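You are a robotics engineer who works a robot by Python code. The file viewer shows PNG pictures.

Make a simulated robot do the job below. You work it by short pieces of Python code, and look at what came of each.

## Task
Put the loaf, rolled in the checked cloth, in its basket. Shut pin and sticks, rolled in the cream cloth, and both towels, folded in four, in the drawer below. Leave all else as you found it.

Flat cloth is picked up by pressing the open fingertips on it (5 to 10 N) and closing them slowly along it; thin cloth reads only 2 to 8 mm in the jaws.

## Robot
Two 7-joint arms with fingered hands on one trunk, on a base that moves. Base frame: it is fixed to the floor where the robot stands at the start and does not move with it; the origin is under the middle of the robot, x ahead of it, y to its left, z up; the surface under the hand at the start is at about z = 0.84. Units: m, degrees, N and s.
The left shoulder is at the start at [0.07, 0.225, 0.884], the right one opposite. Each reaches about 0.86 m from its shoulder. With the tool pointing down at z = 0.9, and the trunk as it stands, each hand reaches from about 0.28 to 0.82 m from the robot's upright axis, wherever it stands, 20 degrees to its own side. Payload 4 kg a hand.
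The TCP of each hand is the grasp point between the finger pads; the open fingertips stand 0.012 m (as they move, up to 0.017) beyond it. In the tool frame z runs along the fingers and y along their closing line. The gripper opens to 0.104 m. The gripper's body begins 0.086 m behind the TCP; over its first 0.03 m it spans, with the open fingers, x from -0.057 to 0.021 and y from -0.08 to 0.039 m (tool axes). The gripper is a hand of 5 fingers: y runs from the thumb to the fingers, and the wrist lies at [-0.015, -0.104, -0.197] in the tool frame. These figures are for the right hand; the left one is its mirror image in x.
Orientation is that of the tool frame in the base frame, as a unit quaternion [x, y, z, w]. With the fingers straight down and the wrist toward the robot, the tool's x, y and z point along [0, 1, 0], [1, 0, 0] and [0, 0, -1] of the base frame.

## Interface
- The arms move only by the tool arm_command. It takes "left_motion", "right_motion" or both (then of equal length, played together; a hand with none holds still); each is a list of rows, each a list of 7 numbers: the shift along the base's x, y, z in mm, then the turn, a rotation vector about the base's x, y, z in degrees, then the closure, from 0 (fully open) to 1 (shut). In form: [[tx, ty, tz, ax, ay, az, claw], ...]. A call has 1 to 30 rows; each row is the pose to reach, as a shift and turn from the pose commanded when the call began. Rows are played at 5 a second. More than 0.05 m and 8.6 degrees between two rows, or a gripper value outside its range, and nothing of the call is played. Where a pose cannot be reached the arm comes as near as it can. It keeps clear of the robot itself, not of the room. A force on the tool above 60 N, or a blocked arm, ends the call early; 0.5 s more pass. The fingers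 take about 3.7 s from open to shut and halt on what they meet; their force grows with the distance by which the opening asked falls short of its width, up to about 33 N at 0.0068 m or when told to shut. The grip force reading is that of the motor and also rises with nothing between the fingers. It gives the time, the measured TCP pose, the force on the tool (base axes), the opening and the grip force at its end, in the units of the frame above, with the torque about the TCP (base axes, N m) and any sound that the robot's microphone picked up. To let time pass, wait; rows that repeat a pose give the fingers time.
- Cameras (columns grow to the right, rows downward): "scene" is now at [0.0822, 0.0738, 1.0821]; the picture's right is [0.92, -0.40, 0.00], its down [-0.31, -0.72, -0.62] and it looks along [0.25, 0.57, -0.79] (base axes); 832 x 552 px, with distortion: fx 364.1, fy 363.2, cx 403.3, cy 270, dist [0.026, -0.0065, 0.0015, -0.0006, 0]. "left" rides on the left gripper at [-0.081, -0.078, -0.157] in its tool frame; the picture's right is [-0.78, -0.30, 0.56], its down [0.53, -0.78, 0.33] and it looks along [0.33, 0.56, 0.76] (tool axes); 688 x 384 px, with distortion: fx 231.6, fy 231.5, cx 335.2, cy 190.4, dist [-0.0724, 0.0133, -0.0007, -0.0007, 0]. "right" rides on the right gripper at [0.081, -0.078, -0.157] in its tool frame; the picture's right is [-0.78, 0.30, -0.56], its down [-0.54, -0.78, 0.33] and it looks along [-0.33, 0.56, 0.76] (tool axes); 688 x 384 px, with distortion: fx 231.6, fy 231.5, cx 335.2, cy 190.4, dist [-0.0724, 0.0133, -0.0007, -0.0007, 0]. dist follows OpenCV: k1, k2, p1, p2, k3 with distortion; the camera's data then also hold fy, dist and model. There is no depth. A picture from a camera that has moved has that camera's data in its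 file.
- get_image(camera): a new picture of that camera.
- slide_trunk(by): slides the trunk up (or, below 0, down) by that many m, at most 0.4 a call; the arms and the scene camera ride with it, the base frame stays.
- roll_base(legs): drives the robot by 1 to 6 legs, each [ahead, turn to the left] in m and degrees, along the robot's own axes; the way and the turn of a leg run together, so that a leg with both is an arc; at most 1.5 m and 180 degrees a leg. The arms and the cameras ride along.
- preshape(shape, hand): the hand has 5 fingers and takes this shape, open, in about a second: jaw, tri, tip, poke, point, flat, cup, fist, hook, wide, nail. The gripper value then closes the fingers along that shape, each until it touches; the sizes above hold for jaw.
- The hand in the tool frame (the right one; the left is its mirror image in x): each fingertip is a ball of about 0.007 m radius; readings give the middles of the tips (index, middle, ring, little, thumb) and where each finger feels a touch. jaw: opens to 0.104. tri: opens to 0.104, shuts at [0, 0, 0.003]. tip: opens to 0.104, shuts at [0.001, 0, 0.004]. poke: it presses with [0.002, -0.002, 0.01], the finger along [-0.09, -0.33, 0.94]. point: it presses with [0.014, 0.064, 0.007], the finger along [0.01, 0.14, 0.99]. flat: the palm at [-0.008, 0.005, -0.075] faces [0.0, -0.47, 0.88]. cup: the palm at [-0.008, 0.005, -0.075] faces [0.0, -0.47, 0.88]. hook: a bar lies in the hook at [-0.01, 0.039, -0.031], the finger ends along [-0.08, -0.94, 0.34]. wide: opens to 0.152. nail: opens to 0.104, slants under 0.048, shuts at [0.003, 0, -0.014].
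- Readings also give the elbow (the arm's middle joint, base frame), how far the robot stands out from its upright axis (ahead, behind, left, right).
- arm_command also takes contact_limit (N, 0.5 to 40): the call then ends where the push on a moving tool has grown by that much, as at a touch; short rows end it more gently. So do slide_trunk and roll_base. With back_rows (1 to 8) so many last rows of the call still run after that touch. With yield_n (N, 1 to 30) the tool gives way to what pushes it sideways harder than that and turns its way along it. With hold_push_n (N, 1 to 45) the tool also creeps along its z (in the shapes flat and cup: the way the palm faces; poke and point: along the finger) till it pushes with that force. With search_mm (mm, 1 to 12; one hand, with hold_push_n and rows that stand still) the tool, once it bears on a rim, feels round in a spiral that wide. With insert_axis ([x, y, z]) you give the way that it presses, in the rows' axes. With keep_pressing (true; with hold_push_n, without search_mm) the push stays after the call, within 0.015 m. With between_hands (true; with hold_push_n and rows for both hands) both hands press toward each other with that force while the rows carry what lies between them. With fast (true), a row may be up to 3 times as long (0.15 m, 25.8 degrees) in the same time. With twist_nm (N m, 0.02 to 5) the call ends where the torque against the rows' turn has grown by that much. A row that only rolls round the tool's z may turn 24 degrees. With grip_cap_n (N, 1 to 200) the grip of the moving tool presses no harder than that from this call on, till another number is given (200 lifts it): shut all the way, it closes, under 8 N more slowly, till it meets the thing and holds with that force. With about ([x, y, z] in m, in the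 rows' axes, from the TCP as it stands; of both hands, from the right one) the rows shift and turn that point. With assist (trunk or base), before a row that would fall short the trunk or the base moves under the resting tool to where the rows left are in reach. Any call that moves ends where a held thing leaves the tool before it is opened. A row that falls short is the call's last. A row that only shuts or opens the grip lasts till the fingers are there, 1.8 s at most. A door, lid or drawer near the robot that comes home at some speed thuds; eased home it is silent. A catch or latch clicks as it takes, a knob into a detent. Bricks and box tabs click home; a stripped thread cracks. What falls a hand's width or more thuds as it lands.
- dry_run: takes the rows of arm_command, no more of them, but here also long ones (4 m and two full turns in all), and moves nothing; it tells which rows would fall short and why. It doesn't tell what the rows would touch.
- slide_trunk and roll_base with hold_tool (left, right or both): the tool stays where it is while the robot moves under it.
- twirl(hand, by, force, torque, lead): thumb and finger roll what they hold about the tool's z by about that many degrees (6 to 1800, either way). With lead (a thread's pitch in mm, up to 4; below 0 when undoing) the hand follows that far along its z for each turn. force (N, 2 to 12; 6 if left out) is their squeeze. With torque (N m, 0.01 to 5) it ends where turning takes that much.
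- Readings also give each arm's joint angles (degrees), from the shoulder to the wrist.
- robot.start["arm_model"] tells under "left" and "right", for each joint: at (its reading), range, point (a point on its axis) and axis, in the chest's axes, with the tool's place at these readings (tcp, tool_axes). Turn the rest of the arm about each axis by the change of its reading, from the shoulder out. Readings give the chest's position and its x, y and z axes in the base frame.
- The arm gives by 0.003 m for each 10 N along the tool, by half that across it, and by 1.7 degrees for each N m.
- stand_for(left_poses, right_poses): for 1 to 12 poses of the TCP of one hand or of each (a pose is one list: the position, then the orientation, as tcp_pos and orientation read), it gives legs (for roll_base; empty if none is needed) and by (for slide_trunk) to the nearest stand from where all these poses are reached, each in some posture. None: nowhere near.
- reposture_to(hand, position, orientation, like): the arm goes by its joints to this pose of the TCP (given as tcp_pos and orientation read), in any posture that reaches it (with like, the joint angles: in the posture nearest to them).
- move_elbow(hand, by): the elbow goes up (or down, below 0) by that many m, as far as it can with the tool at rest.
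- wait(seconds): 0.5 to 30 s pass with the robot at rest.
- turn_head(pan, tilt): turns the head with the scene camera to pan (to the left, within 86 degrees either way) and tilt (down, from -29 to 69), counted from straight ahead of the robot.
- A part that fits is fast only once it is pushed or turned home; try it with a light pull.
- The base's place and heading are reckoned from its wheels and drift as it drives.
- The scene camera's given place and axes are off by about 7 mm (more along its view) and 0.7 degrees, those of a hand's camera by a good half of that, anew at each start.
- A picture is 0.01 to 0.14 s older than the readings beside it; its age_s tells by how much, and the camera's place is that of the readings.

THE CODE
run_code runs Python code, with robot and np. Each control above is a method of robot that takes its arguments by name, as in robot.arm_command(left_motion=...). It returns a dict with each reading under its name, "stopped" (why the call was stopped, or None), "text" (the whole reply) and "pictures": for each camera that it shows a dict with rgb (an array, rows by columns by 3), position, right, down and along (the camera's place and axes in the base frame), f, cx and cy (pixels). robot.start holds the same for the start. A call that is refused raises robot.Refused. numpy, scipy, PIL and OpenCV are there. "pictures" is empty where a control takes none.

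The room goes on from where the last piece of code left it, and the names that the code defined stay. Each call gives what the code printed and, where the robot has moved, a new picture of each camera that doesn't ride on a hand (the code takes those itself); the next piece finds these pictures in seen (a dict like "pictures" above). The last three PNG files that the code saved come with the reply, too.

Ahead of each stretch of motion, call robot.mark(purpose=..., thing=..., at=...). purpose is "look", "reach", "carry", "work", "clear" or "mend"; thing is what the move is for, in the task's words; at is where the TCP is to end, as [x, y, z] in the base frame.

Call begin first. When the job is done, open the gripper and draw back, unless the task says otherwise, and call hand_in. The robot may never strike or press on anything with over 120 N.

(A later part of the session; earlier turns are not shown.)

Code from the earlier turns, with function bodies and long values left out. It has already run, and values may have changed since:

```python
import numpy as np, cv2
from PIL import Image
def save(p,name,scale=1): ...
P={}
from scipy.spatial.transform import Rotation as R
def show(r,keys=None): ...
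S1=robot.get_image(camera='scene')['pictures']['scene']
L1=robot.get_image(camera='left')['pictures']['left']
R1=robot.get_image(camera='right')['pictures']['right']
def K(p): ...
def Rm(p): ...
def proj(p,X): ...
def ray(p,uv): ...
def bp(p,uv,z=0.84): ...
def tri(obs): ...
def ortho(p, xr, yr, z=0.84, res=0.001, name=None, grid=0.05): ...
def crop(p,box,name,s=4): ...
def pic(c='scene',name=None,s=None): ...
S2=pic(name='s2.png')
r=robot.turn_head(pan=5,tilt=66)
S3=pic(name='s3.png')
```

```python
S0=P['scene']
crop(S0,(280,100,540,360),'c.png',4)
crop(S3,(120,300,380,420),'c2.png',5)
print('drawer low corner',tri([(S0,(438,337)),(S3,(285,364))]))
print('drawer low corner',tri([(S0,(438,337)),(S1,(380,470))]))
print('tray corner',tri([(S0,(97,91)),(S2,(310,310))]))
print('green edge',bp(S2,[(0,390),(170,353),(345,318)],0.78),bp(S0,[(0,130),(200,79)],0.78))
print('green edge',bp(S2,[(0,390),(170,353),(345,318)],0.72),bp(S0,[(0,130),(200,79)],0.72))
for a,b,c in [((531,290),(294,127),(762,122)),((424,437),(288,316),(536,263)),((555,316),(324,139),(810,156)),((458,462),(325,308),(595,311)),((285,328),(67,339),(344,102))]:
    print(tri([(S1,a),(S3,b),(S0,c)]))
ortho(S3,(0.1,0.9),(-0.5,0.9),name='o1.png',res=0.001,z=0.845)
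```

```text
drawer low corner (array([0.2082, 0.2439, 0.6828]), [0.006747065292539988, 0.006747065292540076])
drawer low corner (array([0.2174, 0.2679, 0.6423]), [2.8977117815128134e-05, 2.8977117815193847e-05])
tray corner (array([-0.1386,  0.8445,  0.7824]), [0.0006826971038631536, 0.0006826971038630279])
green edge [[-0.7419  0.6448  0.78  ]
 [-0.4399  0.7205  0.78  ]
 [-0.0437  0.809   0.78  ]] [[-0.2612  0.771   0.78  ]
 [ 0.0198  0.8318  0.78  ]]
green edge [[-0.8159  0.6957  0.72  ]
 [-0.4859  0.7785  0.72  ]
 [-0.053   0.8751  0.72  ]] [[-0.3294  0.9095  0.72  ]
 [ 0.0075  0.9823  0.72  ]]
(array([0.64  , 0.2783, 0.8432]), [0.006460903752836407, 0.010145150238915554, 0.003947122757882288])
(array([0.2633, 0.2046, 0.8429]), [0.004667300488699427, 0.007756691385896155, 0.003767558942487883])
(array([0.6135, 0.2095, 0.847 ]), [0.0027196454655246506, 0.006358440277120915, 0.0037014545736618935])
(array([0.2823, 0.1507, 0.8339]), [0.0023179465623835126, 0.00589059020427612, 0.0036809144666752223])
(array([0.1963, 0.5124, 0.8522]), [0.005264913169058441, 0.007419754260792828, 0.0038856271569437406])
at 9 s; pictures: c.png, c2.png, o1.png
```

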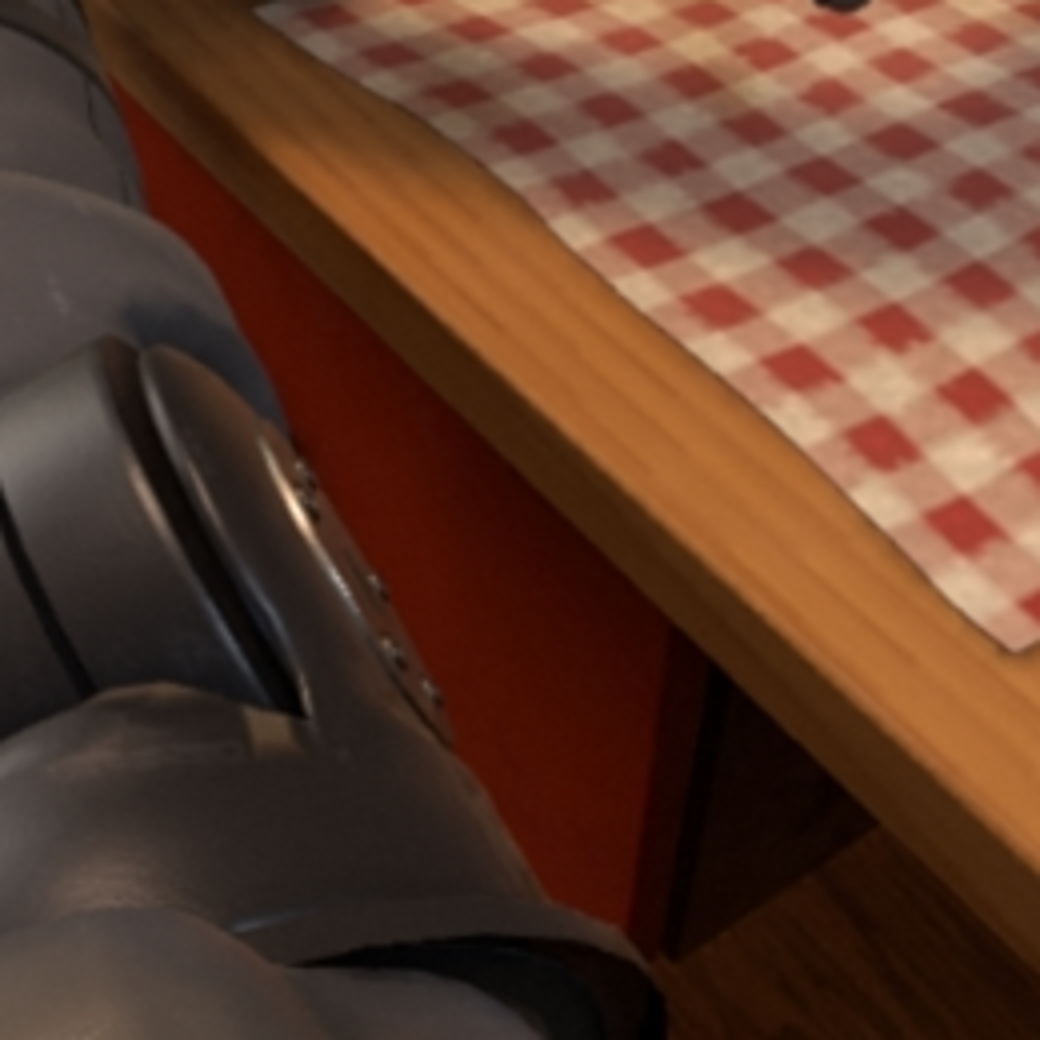

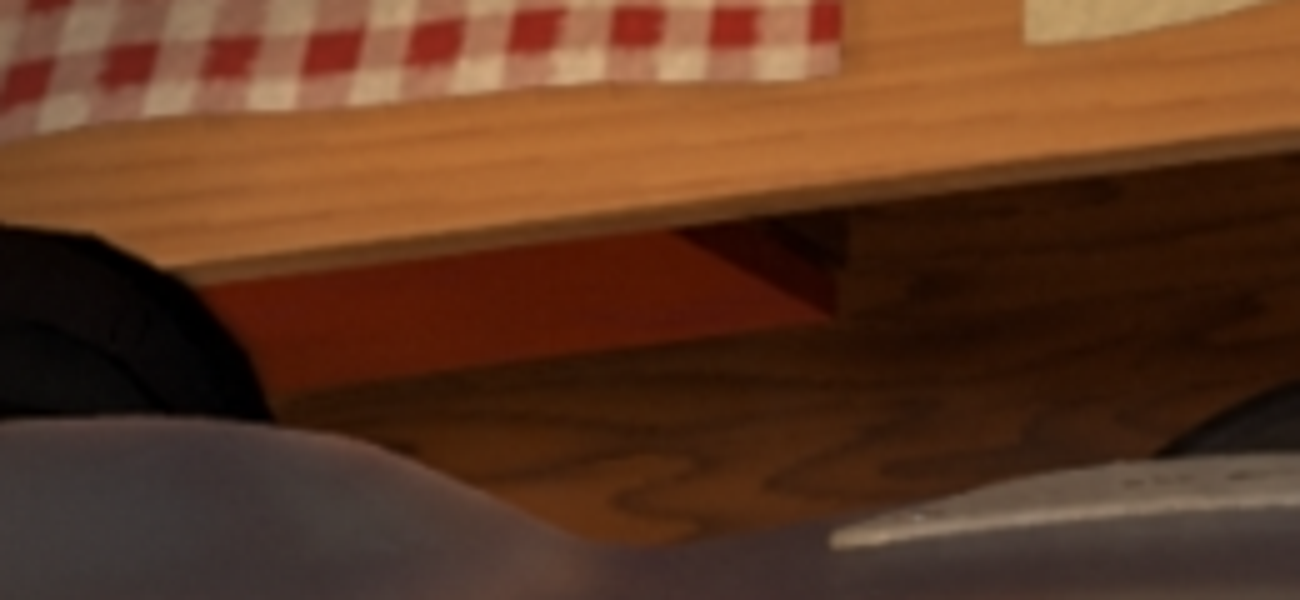

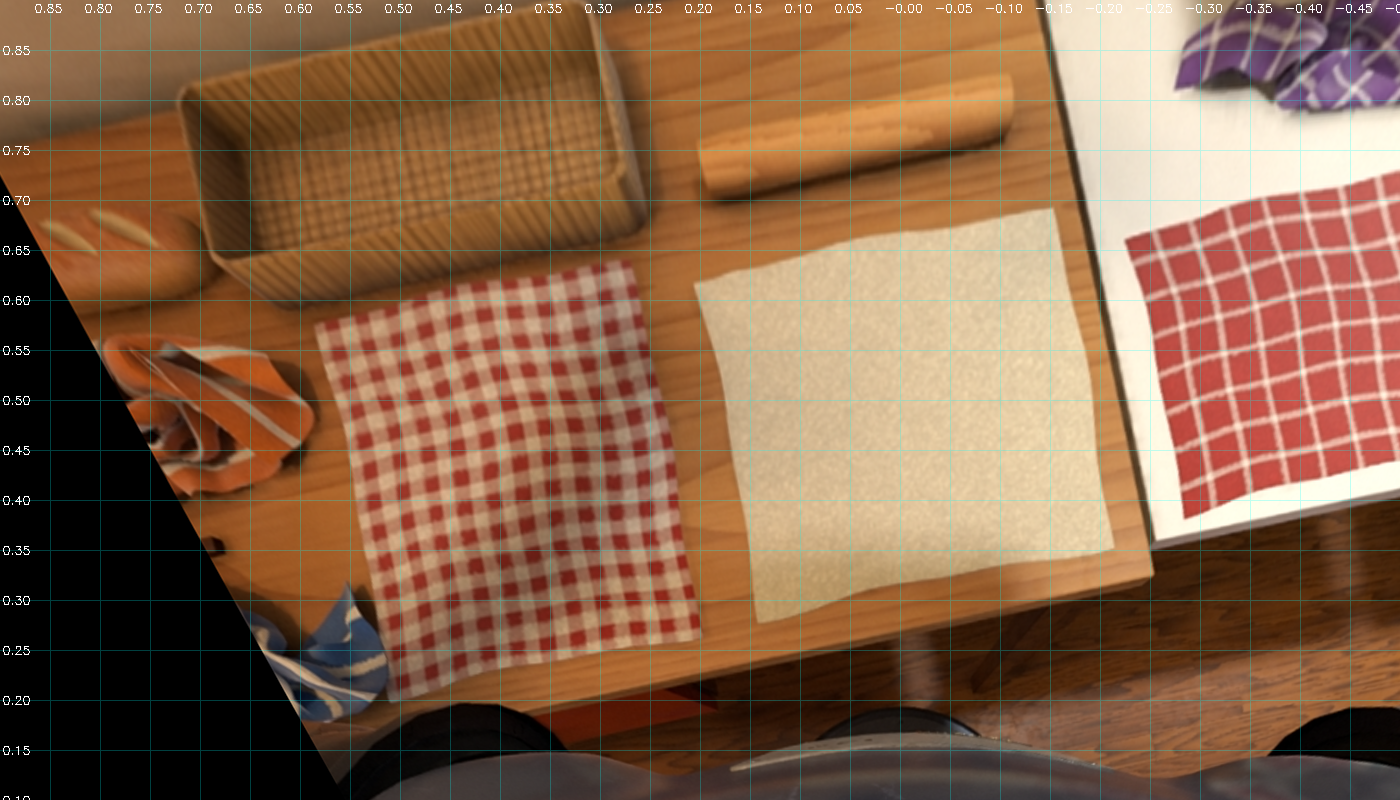

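```python
AM=robot.start['arm_model']
def fk(side,q,full=False):
    m=AM[side]; dq=np.radians(np.array(q)-np.array(m['at']))
    Rr=np.eye(3); t=np.zeros(3); pts=[];axs=[]
    for i in range(7):
        p=np.array(m['point'][i]);a=np.array(m['axis'][i]);a=a/np.linalg.norm(a)
        pts.append(Rr@p+t);axs.append(Rr@a)
        Ri=R.from_rotvec(a*dq[i]).as_matrix()
        t=t+Rr@(p-Ri@p); Rr=Rr@Ri
    pos=Rr@np.array(m['tcp'])+t; Ro=Rr@np.array(m['tool_axes']).T
    return (pos,Ro,np.array(pts),np.array(axs)) if full else (pos,Ro)
def ik(side,pos,Ro,q0,it=80):
    m=AM[side];rg=np.array(m['range']);q=np.array(q0,float);mid=rg.mean(1);half=(rg[:,1]-rg[:,0])/2
    for k in range(it):
        p,Rc,pts,axs=fk(side,q,True)
        e=np.r_[pos-p,0.25*R.from_matrix(Ro@Rc.T).as_rotvec()]
        J=np.r_[np.cross(axs,p-pts).T,0.25*axs.T]
        Jp=J.T@np.linalg.inv(J@J.T+1e-4*np.eye(6))
        s=(q-mid)/half
        d=Jp@e+(np.eye(7)-Jp@J)@(-0.25*s**5)*(k<it-12)
        d=np.degrees(d); d*=min(1,12/max(np.abs(d).max(),1e-9))
        q=np.clip(q+d,rg[:,0]+1,rg[:,1]-1)
    p,Rc,pts,axs=fk(side,q,True)
    return q,np.linalg.norm(pos-p),np.degrees(np.linalg.norm(R.from_matrix(Ro@Rc.T).as_rotvec())),pts[3]
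DOWN=np.array([[0,1,0],[1,0,0],[0,0,-1.]]).T
def ori(yaw=0,pitch=0,roll=0):
    # yaw about z (left +), pitch>0: fingers swing forward, roll about forward axis
    return R.from_euler('z',yaw,degrees=True).as_matrix()@R.from_euler('x',roll,degrees=True).as_matrix()@R.from_euler('y',-pitch,degrees=True).as_matrix()@DOWN
qL=[19.5, 88.3, 27.8, 125.3, 94.7, -99.3, 35.0]
def test(side,p,o,h=1.2,q0=None):
    q,e,a,el=ik(side,np.array(p)-[0,0,h],o,q0 or (qL if side=='left' else [109.4, 4.3, -75.0, 90.1, -107.9, 103.1, -98.6]))
    print(side,p,'h',h,np.round(q),'err %.3f %.1f'%(e,a),'elbow',np.round(el+[0,0,h],2))
for h in (1.12,1.2):
    test('left',[0.76,0.35,0.87],ori(0,15),h)
    test('left',[0.79,0.06,0.89],ori(0,20),h)
    test('left',[0.43,0.0,0.87],ori(0,0),h)
    test('left',[0.32,0.10,0.85],ori(0,0),h)
    test('left',[0.32,0.10,0.85],ori(-90,0),h)
    test('left',[0.42,0.05,0.90],ori(0,28),h)
    test('left',[0.48,0.45,0.85],ori(0,0),h)
    test('right',[0.32,-0.10,0.85],ori(0,0),h)
ang=np.degrees(np.arctan2(*(lambda a,b:(a[0]-b[0],b[1]-a[1]))(bp(S3,[(580,301)],0.84)[0],bp(S3,[(162,352)],0.84)[0])))
print(ang,bp(S3,[(580,301),(162,352)],0.84),bp(S1,[(322,131),(817,323)],0.84))
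```

```text
left [0.76, 0.35, 0.87] h 1.12 [-65. 146.  26.  66.  70.  -8.  70.] err 0.065 5.6 elbow [0.33 0.4  1.22]
left [0.79, 0.06, 0.89] h 1.12 [-65. 146.  52.  76.  41. -43. 102.] err 0.266 23.8 elbow [0.33 0.4  1.23]
left [0.43, 0.0, 0.87] h 1.12 [-65. 146.  64. 129.  55. -78. 122.] err 0.136 20.0 elbow [0.33 0.39 1.23]
left [0.32, 0.1, 0.85] h 1.12 [-65. 146.  51. 143.  42. -86. 135.] err 0.125 20.0 elbow [0.33 0.4  1.23]
left [0.32, 0.1, 0.85] h 1.12 [ 47.  56. -59. 136.  81. -67. -19.] err 0.000 0.0 elbow [0.22 0.49 0.99]
left [0.42, 0.05, 0.9] h 1.12 [ -65.  146.   54.  143.   25. -111.  139.] err 0.177 28.6 elbow [0.33 0.4  1.23]
left [0.48, 0.45, 0.85] h 1.12 [ -8.  72.   9. 111.  61. -62.  20.] err 0.000 0.0 elbow [0.08 0.54 1.02]
right [0.32, -0.1, 0.85] h 1.12 [ 101.   28. -122.  143. -139.   92.  -50.] err 0.061 9.2 elbow [ 0.37 -0.36  1.17]
left [0.76, 0.35, 0.87] h 1.2 [-65. 146.  29.  66.  19.  -9. 118.] err 0.179 13.9 elbow [0.33 0.4  1.3 ]
left [0.79, 0.06, 0.89] h 1.2 [-65. 146.  46.  78.  29. -43. 118.] err 0.322 28.6 elbow [0.33 0.4  1.31]
left [0.43, 0.0, 0.87] h 1.2 [-65. 146.  54. 129.  42. -76. 133.] err 0.197 26.8 elbow [0.33 0.4  1.31]
left [0.32, 0.1, 0.85] h 1.2 [   3.   28.  -52.  143.  -12. -102.   53.] err 0.005 0.7 elbow [0.1  0.36 0.9 ]
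left [0.32, 0.1, 0.85] h 1.2 [ 29.  52. -54. 130.  70. -65. -29.] err 0.000 0.0 elbow [0.18 0.47 1.02]
left [0.42, 0.05, 0.9] h 1.2 [ -65.  146.   43.  143.   12. -114.  149.] err 0.243 34.9 elbow [0.33 0.4  1.31]
left [0.48, 0.45, 0.85] h 1.2 [ -7.  57.   6. 106.  51. -60.  12.] err 0.000 0.0 elbow [0.07 0.5  1.02]
right [0.32, -0.1, 0.85] h 1.2 [  84.   28. -128.  143. -158.   94.  -52.] err 0.005 0.7 elbow [ 0.37 -0.36  1.15]
12.195551254259968 [[ 0.3265 -0.2538  0.84  ]
 [ 0.1919  0.3689  0.84  ]] [[ 0.7043  1.2277  0.84  ]
 [ 0.9861 -0.1123  0.84  ]]
at 9 s; pictures: none, as the robot has not moved
```

```python
from scipy.optimize import least_squares
QN=np.array([15,35,-25,100,40,-55,10.])
def ik(side,pos,Ro,q0=None,w=0.004,qref=None):
    m=AM[side];rg=np.array(m['range']);q0=np.array(QN if q0 is None else q0,float)
    qref=QN if qref is None else np.array(qref,float)
    def f(q,w):
        p,Rc=fk(side,q)
        return np.r_[pos-p,0.25*R.from_matrix(Ro@Rc.T).as_rotvec(),w*np.radians(q-qref)]
    q=least_squares(f,np.clip(q0,rg[:,0]+2.1,rg[:,1]-2.1),bounds=(rg[:,0]+2,rg[:,1]-2),args=(w,),x_scale=30).x
    p,Rc,pts,axs=fk(side,q,True)
    return q,np.linalg.norm(pos-p),np.degrees(np.linalg.norm(R.from_matrix(Ro@Rc.T).as_rotvec())),pts[3]
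def test(side,p,o,h=1.2,q0=None):
    q,e,a,el=ik(side,np.array(p)-[0,0,h],o,q0)
    print(side,p,'h',h,np.round(q),'err %.3f %.1f'%(e,a),'elbow',np.round(el+[0,0,h],2))
    return q
for h in (1.15,1.25):
    test('left',[0.76,0.35,0.87],ori(0,15),h)
    test('left',[0.79,0.06,0.89],ori(0,20),h)
    test('left',[0.43,0.0,0.87],ori(0,0),h)
    test('left',[0.32,0.10,0.85],ori(0,0),h)
    test('left',[0.32,0.10,0.85],ori(-90,0),h)
    test('left',[0.32,0.10,0.85],ori(-40,0),h)
    test('left',[0.42,0.05,0.90],ori(0,-28),h)
    test('left',[0.42,0.05,0.90],ori(0,28),h)
    test('left',[0.48,0.45,0.85],ori(0,0),h)
    test('right',[0.32,-0.10,0.85],ori(0,0),h)
```

```text
left [0.76, 0.35, 0.87] h 1.15 [ 49.  29. -24.  62.  33. -52.   6.] err 0.000 0.0 elbow [0.3  0.38 0.97]
left [0.79, 0.06, 0.89] h 1.15 [ 56.   0. -35.  56.  -0. -55.  35.] err 0.000 0.0 elbow [0.35 0.21 0.98]
left [0.43, 0.0, 0.87] h 1.15 [  41.   13.  -62.  123.   11. -113.   66.] err 0.000 0.1 elbow [0.29 0.28 0.91]
left [0.32, 0.1, 0.85] h 1.15 [  48.   33.  -82.  142.   20. -113.   89.] err 0.028 3.8 elbow [0.29 0.39 0.96]
left [0.32, 0.1, 0.85] h 1.15 [ 23.  45. -37. 134.  73. -81. -27.] err 0.000 0.0 elbow [0.18 0.45 0.93]
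left [0.32, 0.1, 0.85] h 1.15 [ 15.  37. -37. 142.  35. -88.  21.] err 0.025 3.7 elbow [0.15 0.41 0.89]
left [0.42, 0.05, 0.9] h 1.15 [  59.   23.  -59.  113.   59. -113.   73.] err 0.000 0.0 elbow [0.34 0.34 1.  ]
left [0.42, 0.05, 0.9] h 1.15 [ -0.   5. -46. 139. -39. -83.  33.] err 0.000 0.0 elbow [0.08 0.24 0.82]
left [0.48, 0.45, 0.85] h 1.15 [ -3.  55.  13. 110.  52. -71.   9.] err 0.000 0.0 elbow [0.08 0.5  0.96]
right [0.32, -0.1, 0.85] h 1.15 [  49.   33.  -82.  142.   20. -113.   89.] err 0.028 3.8 elbow [ 0.29 -0.39  0.96]
left [0.76, 0.35, 0.87] h 1.25 [ 46.  26. -26.  50.  34. -38.   2.] err 0.000 0.0 elbow [0.3  0.36 1.05]
left [0.79, 0.06, 0.89] h 1.25 [ 52.  -3. -35.  42.  -8. -40.  41.] err 0.000 0.0 elbow [0.34 0.2  1.06]
left [0.43, 0.0, 0.87] h 1.25 [ 12.   4. -47. 115. -15. -94.  44.] err 0.000 0.0 elbow [0.15 0.23 0.93]
left [0.32, 0.1, 0.85] h 1.25 [-15.  18. -38. 137. -20. -86.  39.] err 0.000 0.0 elbow [0.   0.31 0.94]
left [0.32, 0.1, 0.85] h 1.25 [ 14.  45. -44. 124.  64. -69. -38.] err 0.000 0.0 elbow [0.14 0.45 1.02]
left [0.32, 0.1, 0.85] h 1.25 [ -5.  38. -38. 136.  18. -69.  14.] err 0.000 0.0 elbow [0.06 0.42 0.98]
left [0.42, 0.05, 0.9] h 1.25 [  34.   15.  -47.  109.   31. -113.   55.] err 0.000 0.0 elbow [0.26 0.3  0.99]
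left [0.42, 0.05, 0.9] h 1.25 [-13.   7. -41. 127. -45. -61.  43.] err 0.000 0.1 elbow [0.01 0.25 0.93]
left [0.48, 0.45, 0.85] h 1.25 [ -7.  54.   2. 101.  48. -54.  10.] err 0.000 0.0 elbow [0.07 0.49 1.05]
right [0.32, -0.1, 0.85] h 1.25 [-15.  18. -38. 137. -20. -86.  39.] err 0.000 0.0 elbow [ 0.   -0.31  0.94]
at 9 s; pictures: none, as the robot has not moved
```

```python
TH=np.radians(12.0)
RT=R.from_euler('z',TH).as_matrix()
def T2B(p): return RT@np.array(p,float)
def B2T(p): return np.array(p,float)@RT
goal=T2B([-0.055,0.30,0]); cur=np.array([0.001,-0.004])
d=goal[:2]-cur; a=np.degrees(np.arctan2(d[1],d[0]))-180
legs=[[0,a+0.1],[-np.linalg.norm(d),0],[0,12-a]]
print(legs)
robot.mark(purpose="reach",thing="the loaf",at=list(goal+T2B([0.369,0.381,1.21])))
r=robot.roll_base(legs=legs)
show(r)
r=robot.turn_head(pan=15,tilt=52)
S4=pic(name='s4.png')
L4=pic('left','l4.png')
```

```text
[[0, np.float64(-67.6221713218962)], [np.float64(-0.3090799513853538), 0], [0, np.float64(79.7221713218962)]]
time_s: 18.0
left_tcp_pos: [0.1582, 0.7248, 1.211]
left_orientation: [0.637, 0.771, 0.0, 0.0]
left_ft_force: [-0.6, 1.0, -0.5]
left_moment: [-0.07, -0.21, -0.07]
left_gripper_width: 0.1037
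left_grip_force: 0.1
left_shape: jaw
left_fingertips: [[-0.0053, 0.0587, 0.0032], [0.0108, 0.0591, 0.0042], [0.0271, 0.0601, -0.0002], [0.0435, 0.0566, -0.0187], [-0.0001, -0.0592, 0.0021]]
left_joint angles: [19.6, 88.3, 27.7, 125.3, 94.7, -99.4, 35.0]
left_elbow: [-0.151, 0.842, 1.209]
right_tcp_pos: [0.3407, 0.4552, 1.2106]
right_orientation: [0.637, 0.77, -0.001, 0.0]
right_ft_force: [0.6, 0.2, 0.1]
right_moment: [-0.23, 0.3, 0.01]
right_gripper_width: 0.1037
right_grip_force: 0.1
right_shape: jaw
right_fingertips: [[0.0059, 0.0585, 0.0027], [-0.0111, 0.059, 0.0036], [-0.0279, 0.0588, 0.0004], [-0.0428, 0.057, -0.0191], [0.0006, -0.0594, 0.0017]]
right_joint angles: [109.4, 4.3, -75.1, 90.0, -107.9, 103.0, -98.7]
right_elbow: [0.284, 0.126, 1.319]
trunk travel left (down, up): [-0.699, 0.241]
robot x, y, heading: [-0.1352, 0.2818, 10.6]
stands out: [0.57, 0.27, 0.62, 0.31]
chest position: [-0.1325, 0.2814, 1.2039]
chest axes: [[0.9823, 0.1875, -0.0001], [-0.1875, 0.9823, -0.0005], [0.0, 0.0005, 1.0]]
head pan, tilt: [5.1, 65.9]
at 19 s; pictures: scene, s4.png, l4.png
```

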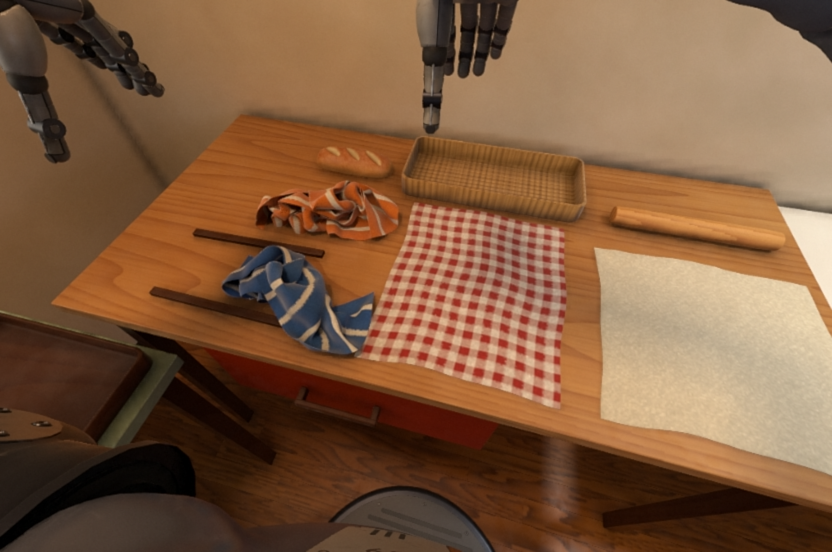

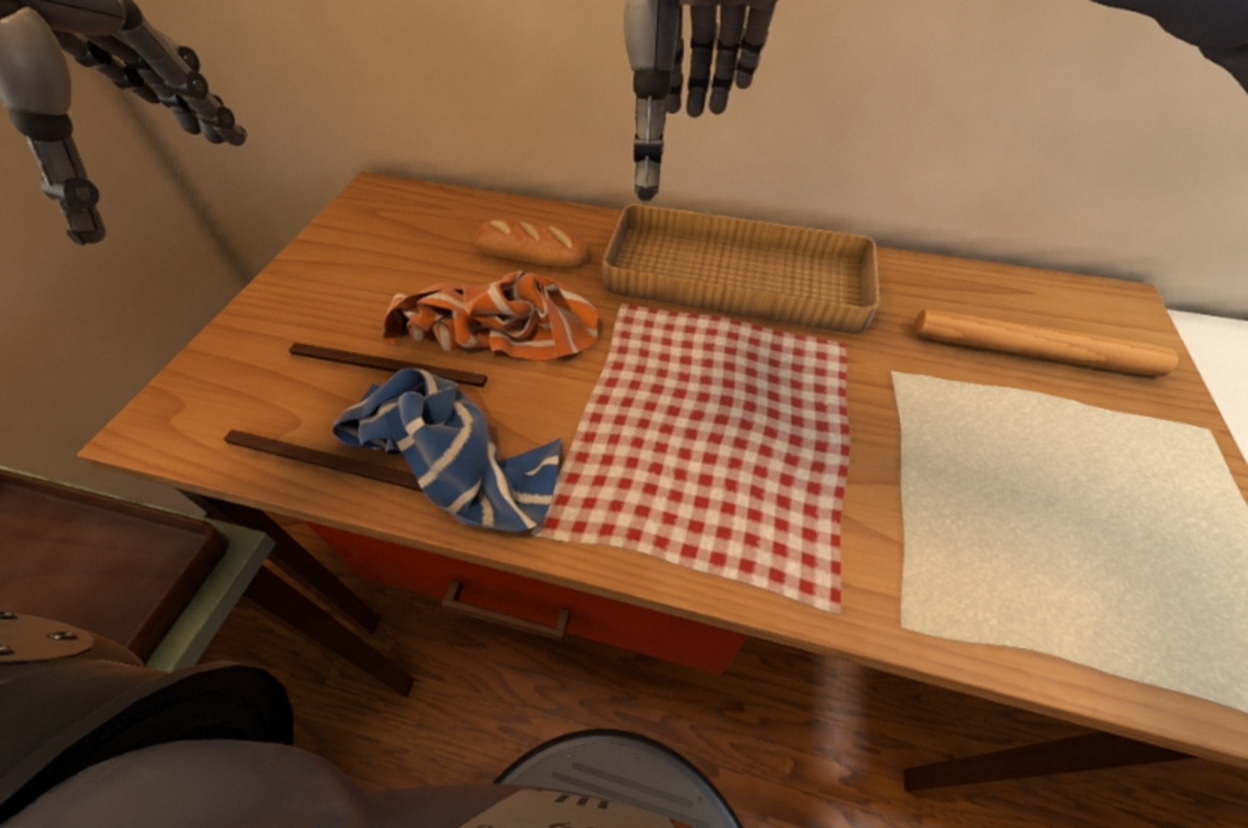

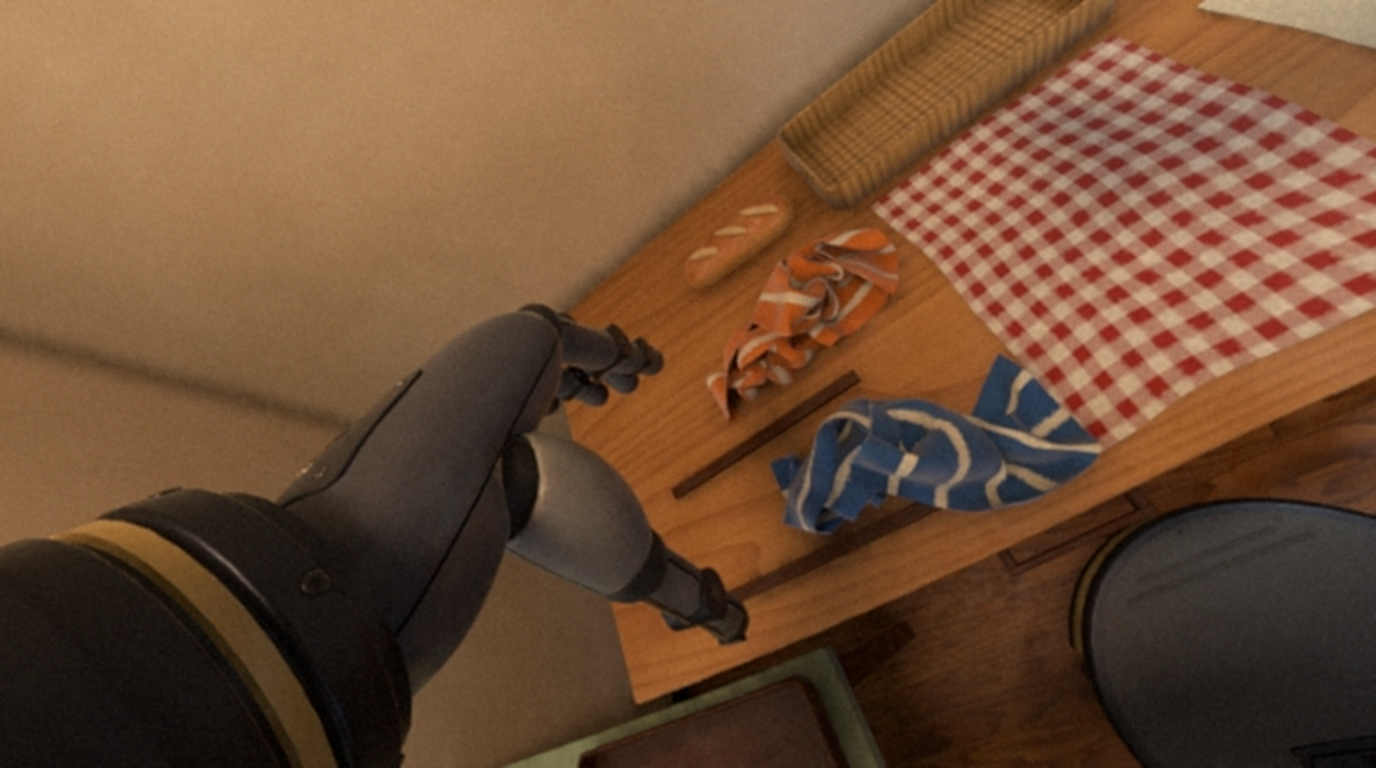

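```python
def toT(p):
    q=dict(p)
    for k in ('position','right','down','along'): q[k]=B2T(p[k])
    return q
def pic(c='scene',name=None,s=None):
    p=toT(robot.get_image(camera=c)['pictures'][c])
    if name: save(p,name,s or (1.5 if c=='scene' else 2))
    return p
S4b,L4b=S4,L4
S4=toT(S4b);L4=toT(L4b);R4=pic('right')
ortho(S4,(0.2,1.0),(-0.35,1.15),name='o1.png')
ortho(L4,(0.2,1.0),(-0.35,1.15),name='o2.png')
save(R4,'r4.png',2)
print('edge',bp(S4,[(53,302),(831,502)]),bp(L4,[(635/2,703/2),(1375/2,372/2)]))
print('handle',tri([(S4,(296,402)),(L4,(1009/2,572/2))]),tri([(S4,(374,424)),(L4,(1150/2,513/2))]))
print('loaf',tri([(S4,(354,162)),(L4,(738/2,243/2))]))
for a,b in [((414,203),(873/2,206/2)),((565,229),(1114/2,38/2)),((595,247),(1197/2,8/2)),((53,302),(635/2,703/2))]:
    print(tri([(S4,a),(L4,b)]))
```

```text
edge [[ 0.2637  1.0202  0.84  ]
 [ 0.247  -0.1999  0.84  ]] [[0.2448 1.0268 0.84  ]
 [0.2409 0.2878 0.84  ]]
handle (array([0.2263, 0.5766, 0.7007]), [0.007448935697814778, 0.007448935697814757]) (array([0.2223, 0.4234, 0.6951]), [0.009423693119234999, 0.009423693119234846])
loaf (array([0.7556, 0.622 , 0.8554]), [0.01223885836206059, 0.012238858362060658])
(array([0.6674, 0.4498, 0.8389]), [0.009397831700771572, 0.009397831700771717])
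(array([0.666 , 0.12  , 0.8316]), [0.012835653018143834, 0.01283565301814383])
(array([0.6289, 0.0613, 0.8316]), [0.011436818077543558, 0.01143681807754368])
(array([0.2499, 0.999 , 0.8645]), [0.00861092744297818, 0.008610927442978216])
at 19 s; pictures: o1.png, o2.png, r4.png
```

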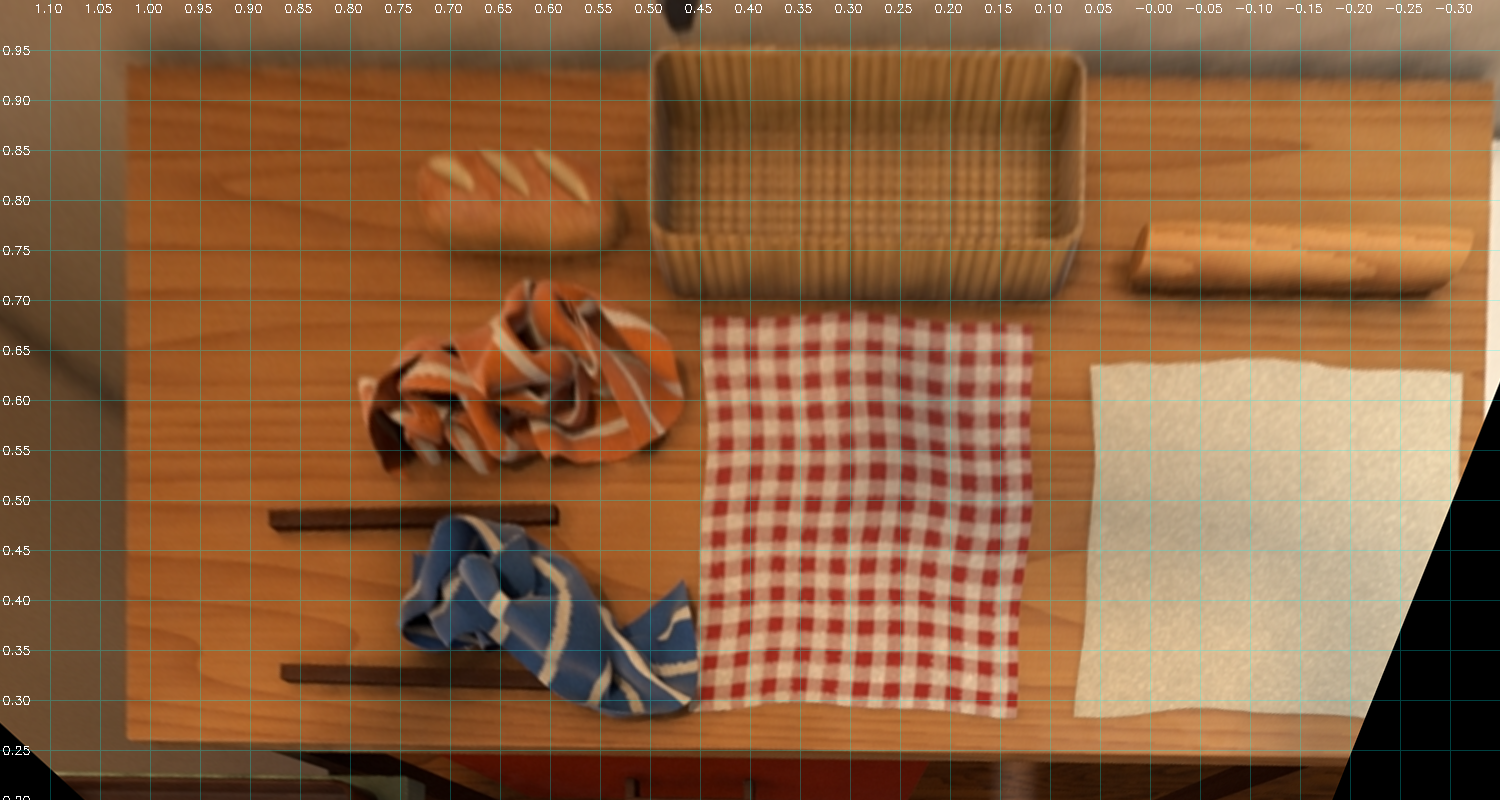

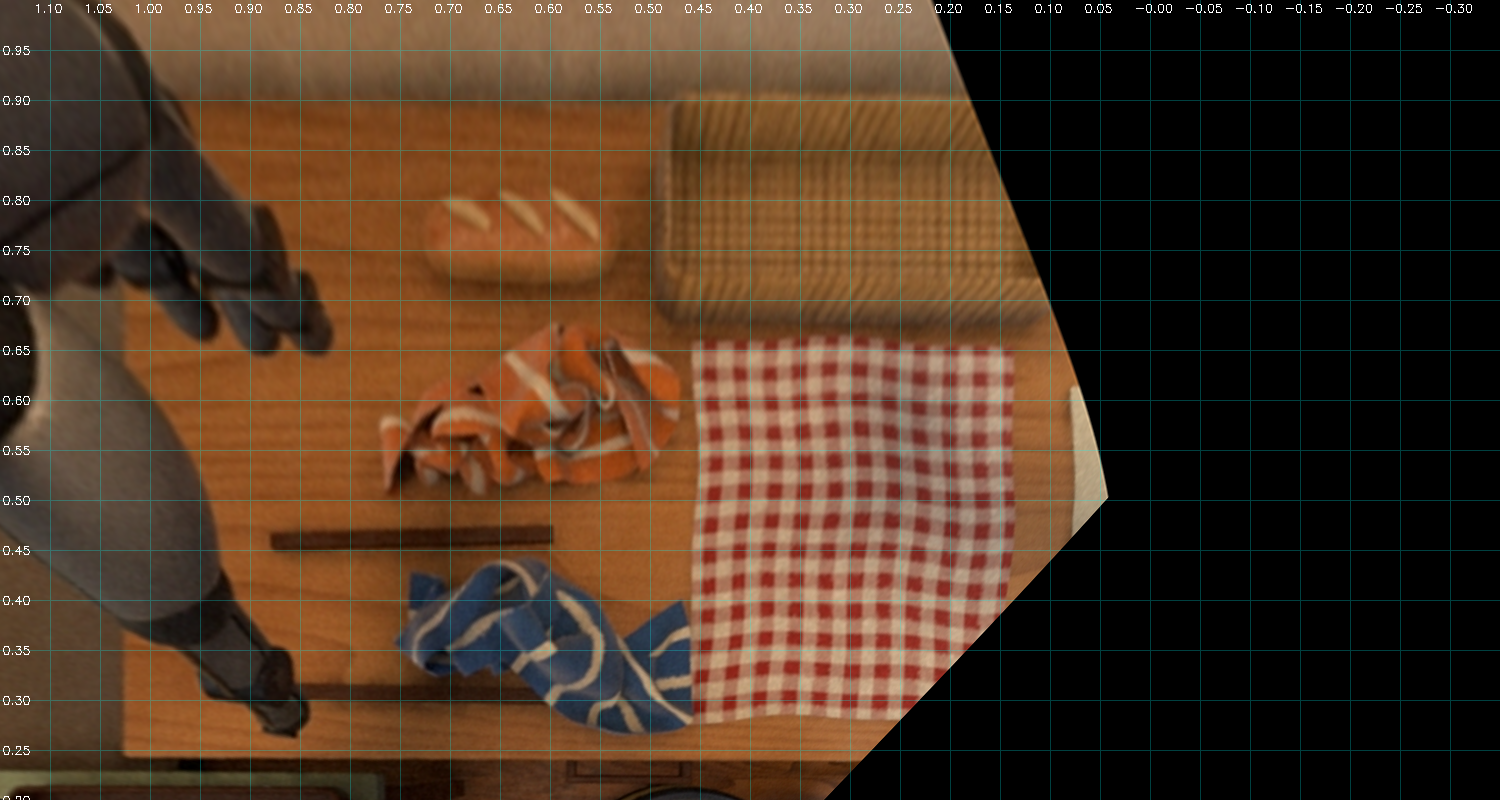

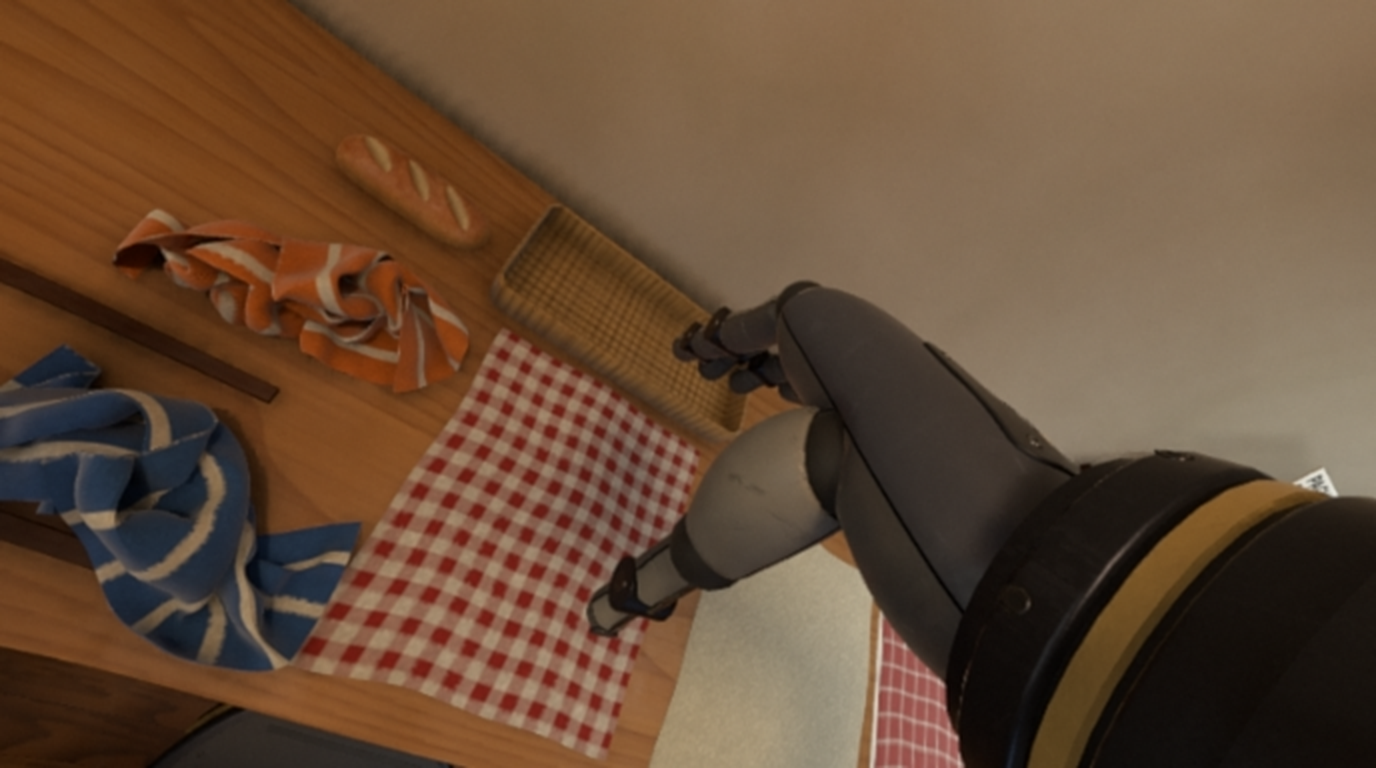

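```python
RAW={'S0':toT(P['scene']),'L0':toT(P['left']),'R0':toT(P['right']),'S1':toT(S1),'L1':toT(L1),'R1':toT(R1),'S2':toT(S2),'S3':toT(S3),'S4':S4,'L4':L4,'R4':R4}
def h(u,v,s=2): return ((u+.5)/s-.5,(v+.5)/s-.5)
OBS=[
{'S4':(414,203),'L4':h(873,206),'R4':h(502,328),'S1':(411,229),'L1':h(660,470),'S3':(120,141),'S2':h(941,521,1.5)},
{'S4':(565,229),'L4':h(1114,38),'R4':h(699,450),'S1':(534,290),'L1':h(837,308),'R1':h(363,334),'S3':(294,127),'S0':(764,122),'L0':h(721,115),'R0':h(393,87)},
{'S4':(560,407),'R4':h(604,760),'S1':(424,437),'L1':h(1129,572),'S3':(288,316),'S0':(536,263)},
{'S4':(359,357),'L4':h(1103,450),'R4':h(294,664),'S1':(285,328),'S3':(67,339),'S0':(344,102)},
{'S4':(595,247),'L4':h(1197,8),'S1':(555,316),'L1':h(892,291),'R1':h(407,386),'S3':(324,139),'S0':(810,156),'L0':h(803,64),'R0':h(478,188)},
{'S4':(601,418),'S1':(458,462),'L1':h(1188,524),'S3':(325,308),'S0':(595,311)},
{'S4':(807,286),'S1':(796,438),'L1':h(1137,61),'R1':h(683,476),'S3':(510,122)},
{'S4':(53,302),'L4':h(635,703)},
{'S4':(241,114),'S1':(322,131),'S2':h(843,322,1.5)},
{'S4':(769,189),'S1':(817,323),'L1':h(946,8),'S3':(492,28),'R0':h(876,207)}]
def corr(p,c,drift=None):
    q=dict(p);M=Rm(p)
    M2=R.from_rotvec(c[3:]).as_matrix()@M
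    pos=p['position']+c[:3]@M
    if drift is not None:
        D=R.from_euler('z',drift[2]).as_matrix(); pos=D@pos+[drift[0],drift[1],0]; M2=M2@D.T
    q['position']=pos;q['right'],q['down'],q['along']=M2
    return q
def cams(x):
    cal={'S':x[0:6],'L':x[6:12],'R':x[12:18]}
    return {k:corr(p,cal[k[0]],None if k[1]=='4' else x[18:21]) for k,p in RAW.items()}
def resid(x,OBS):
    C=cams(x);z=x[21];out=[]
    for o in OBS:
        pts=np.array([bp(C[k],uv,z)[0] for k,uv in o.items()])
        dist=np.array([np.linalg.norm(pts[i]-C[k]['position']) for i,k in enumerate(o)])
        s=dist**2/np.array([(C[k]['position'][2]-z)*C[k]['f'] for k in o]) *0.8
        w=1/s**2; m=(pts*w[:,None]).sum(0)/w.sum()
        out+=list(((pts-m)[:,:2]/s[:,None]).ravel())
    pri=np.r_[[.004,.004,.007],[.008]*3,[.0025,.0025,.004],[.005]*3,[.0025,.0025,.004],[.005]*3,.02,.02,.02]
    return np.r_[out,x[:21]/pri,(z-0.84)/0.01]
x0=np.zeros(22);x0[21]=0.84
sol=least_squares(resid,x0,args=(OBS,),loss='soft_l1',x_scale=0.005);X=sol.x
print(X[:18].reshape(3,6),X[18:],np.std(sol.fun),np.abs(sol.fun).max())
# refine with patch matches on the checked cloth
def patch(p,c,z,n=24,res=0.001):
    g=np.arange(-n,n+1)*res;U,V=np.meshgrid(c[0]+g,c[1]+g,indexing='ij')
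    uv=proj(p,np.c_[U.ravel(),V.ravel(),np.full(U.size,z)]).reshape(U.shape+(2,)).astype(np.float32)
    H,W=p['rgb'].shape[:2]
    if uv.min()<1 or uv[...,0].max()>W-2 or uv[...,1].max()>H-2: return None
    return cv2.remap(p['rgb'][...,1].astype(np.float32),uv[...,0],uv[...,1],cv2.INTER_CUBIC)
C=cams(X);z=X[21];OB2=[]
for u in np.arange(0.31,0.66,0.055):
    for v in np.arange(0.155,0.44,0.055):
        t=patch(C['S4'],(u,v),z); o={'S4':proj(C['S4'],[u,v,z])[0]}
        for k in C:
            if k=='S4':continue
            b=patch(C[k],(u,v),z,32)
            if b is None: continue
            m=cv2.matchTemplate(b,t,cv2.TM_CCOEFF_NORMED);i,j=np.unravel_index(m.argmax(),m.shape)
            if m.max()<0.85 or min(i,j)<1 or max(i,j)>15: continue
            di=0.5*(m[i-1,j]-m[i+1,j])/(m[i-1,j]-2*m[i,j]+m[i+1,j]);dj=0.5*(m[i,j-1]-m[i,j+1])/(m[i,j-1]-2*m[i,j]+m[i,j+1])
            o[k]=proj(C[k],[u+(i+di-8)*.001,v+(j+dj-8)*.001,z])[0]
        if len(o)>1: OB2.append(o)
print(len(OB2),sum(len(o) for o in OB2))
sol=least_squares(resid,X,args=(OBS+OB2,),loss='soft_l1',x_scale=0.005);X=sol.x
print(X[:18].reshape(3,6),X[18:],np.std(sol.fun),np.abs(sol.fun).max())
cov=np.linalg.inv(sol.jac.T@sol.jac);print(np.sqrt(np.diag(cov)))
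C=cams(X)
ortho(C['S4'],(0.2,1.0),(-0.35,1.15),z=X[21],name='o1.png')
ortho(C['L4'],(0.2,1.0),(-0.35,1.15),z=X[21],name='o2.png')
ortho(C['R4'],(0.2,1.0),(-0.35,1.15),z=X[21],name='o3.png')
```

```text
[[-0.0045  0.0029 -0.0008  0.0113  0.0083  0.0046]
 [-0.0018  0.0003 -0.0047 -0.0033 -0.0021  0.0042]
 [ 0.0005  0.0009  0.0006  0.0015 -0.0058 -0.0031]] [-0.0182 -0.0057 -0.0104  0.842 ] 0.7225287586348648 2.9342827393130015
42 340
[[-0.0033  0.0045 -0.0004  0.0106  0.009   0.0037]
 [-0.0021 -0.0007 -0.0041 -0.0004 -0.0051  0.0018]
 [ 0.0003  0.0015  0.0002  0.0009 -0.0058 -0.0062]] [-0.0197 -0.003  -0.0127  0.8411] 0.3361525747007802 2.7153657779741978
[0.0009 0.0011 0.0014 0.0014 0.0016 0.0014 0.0012 0.0013 0.0015 0.0014 0.0013 0.0017 0.0017 0.0015 0.0015 0.0025 0.0023 0.0022 0.0008 0.0009 0.0017
 0.0019]
at 19 s; pictures: o1.png, o2.png, o3.png
```

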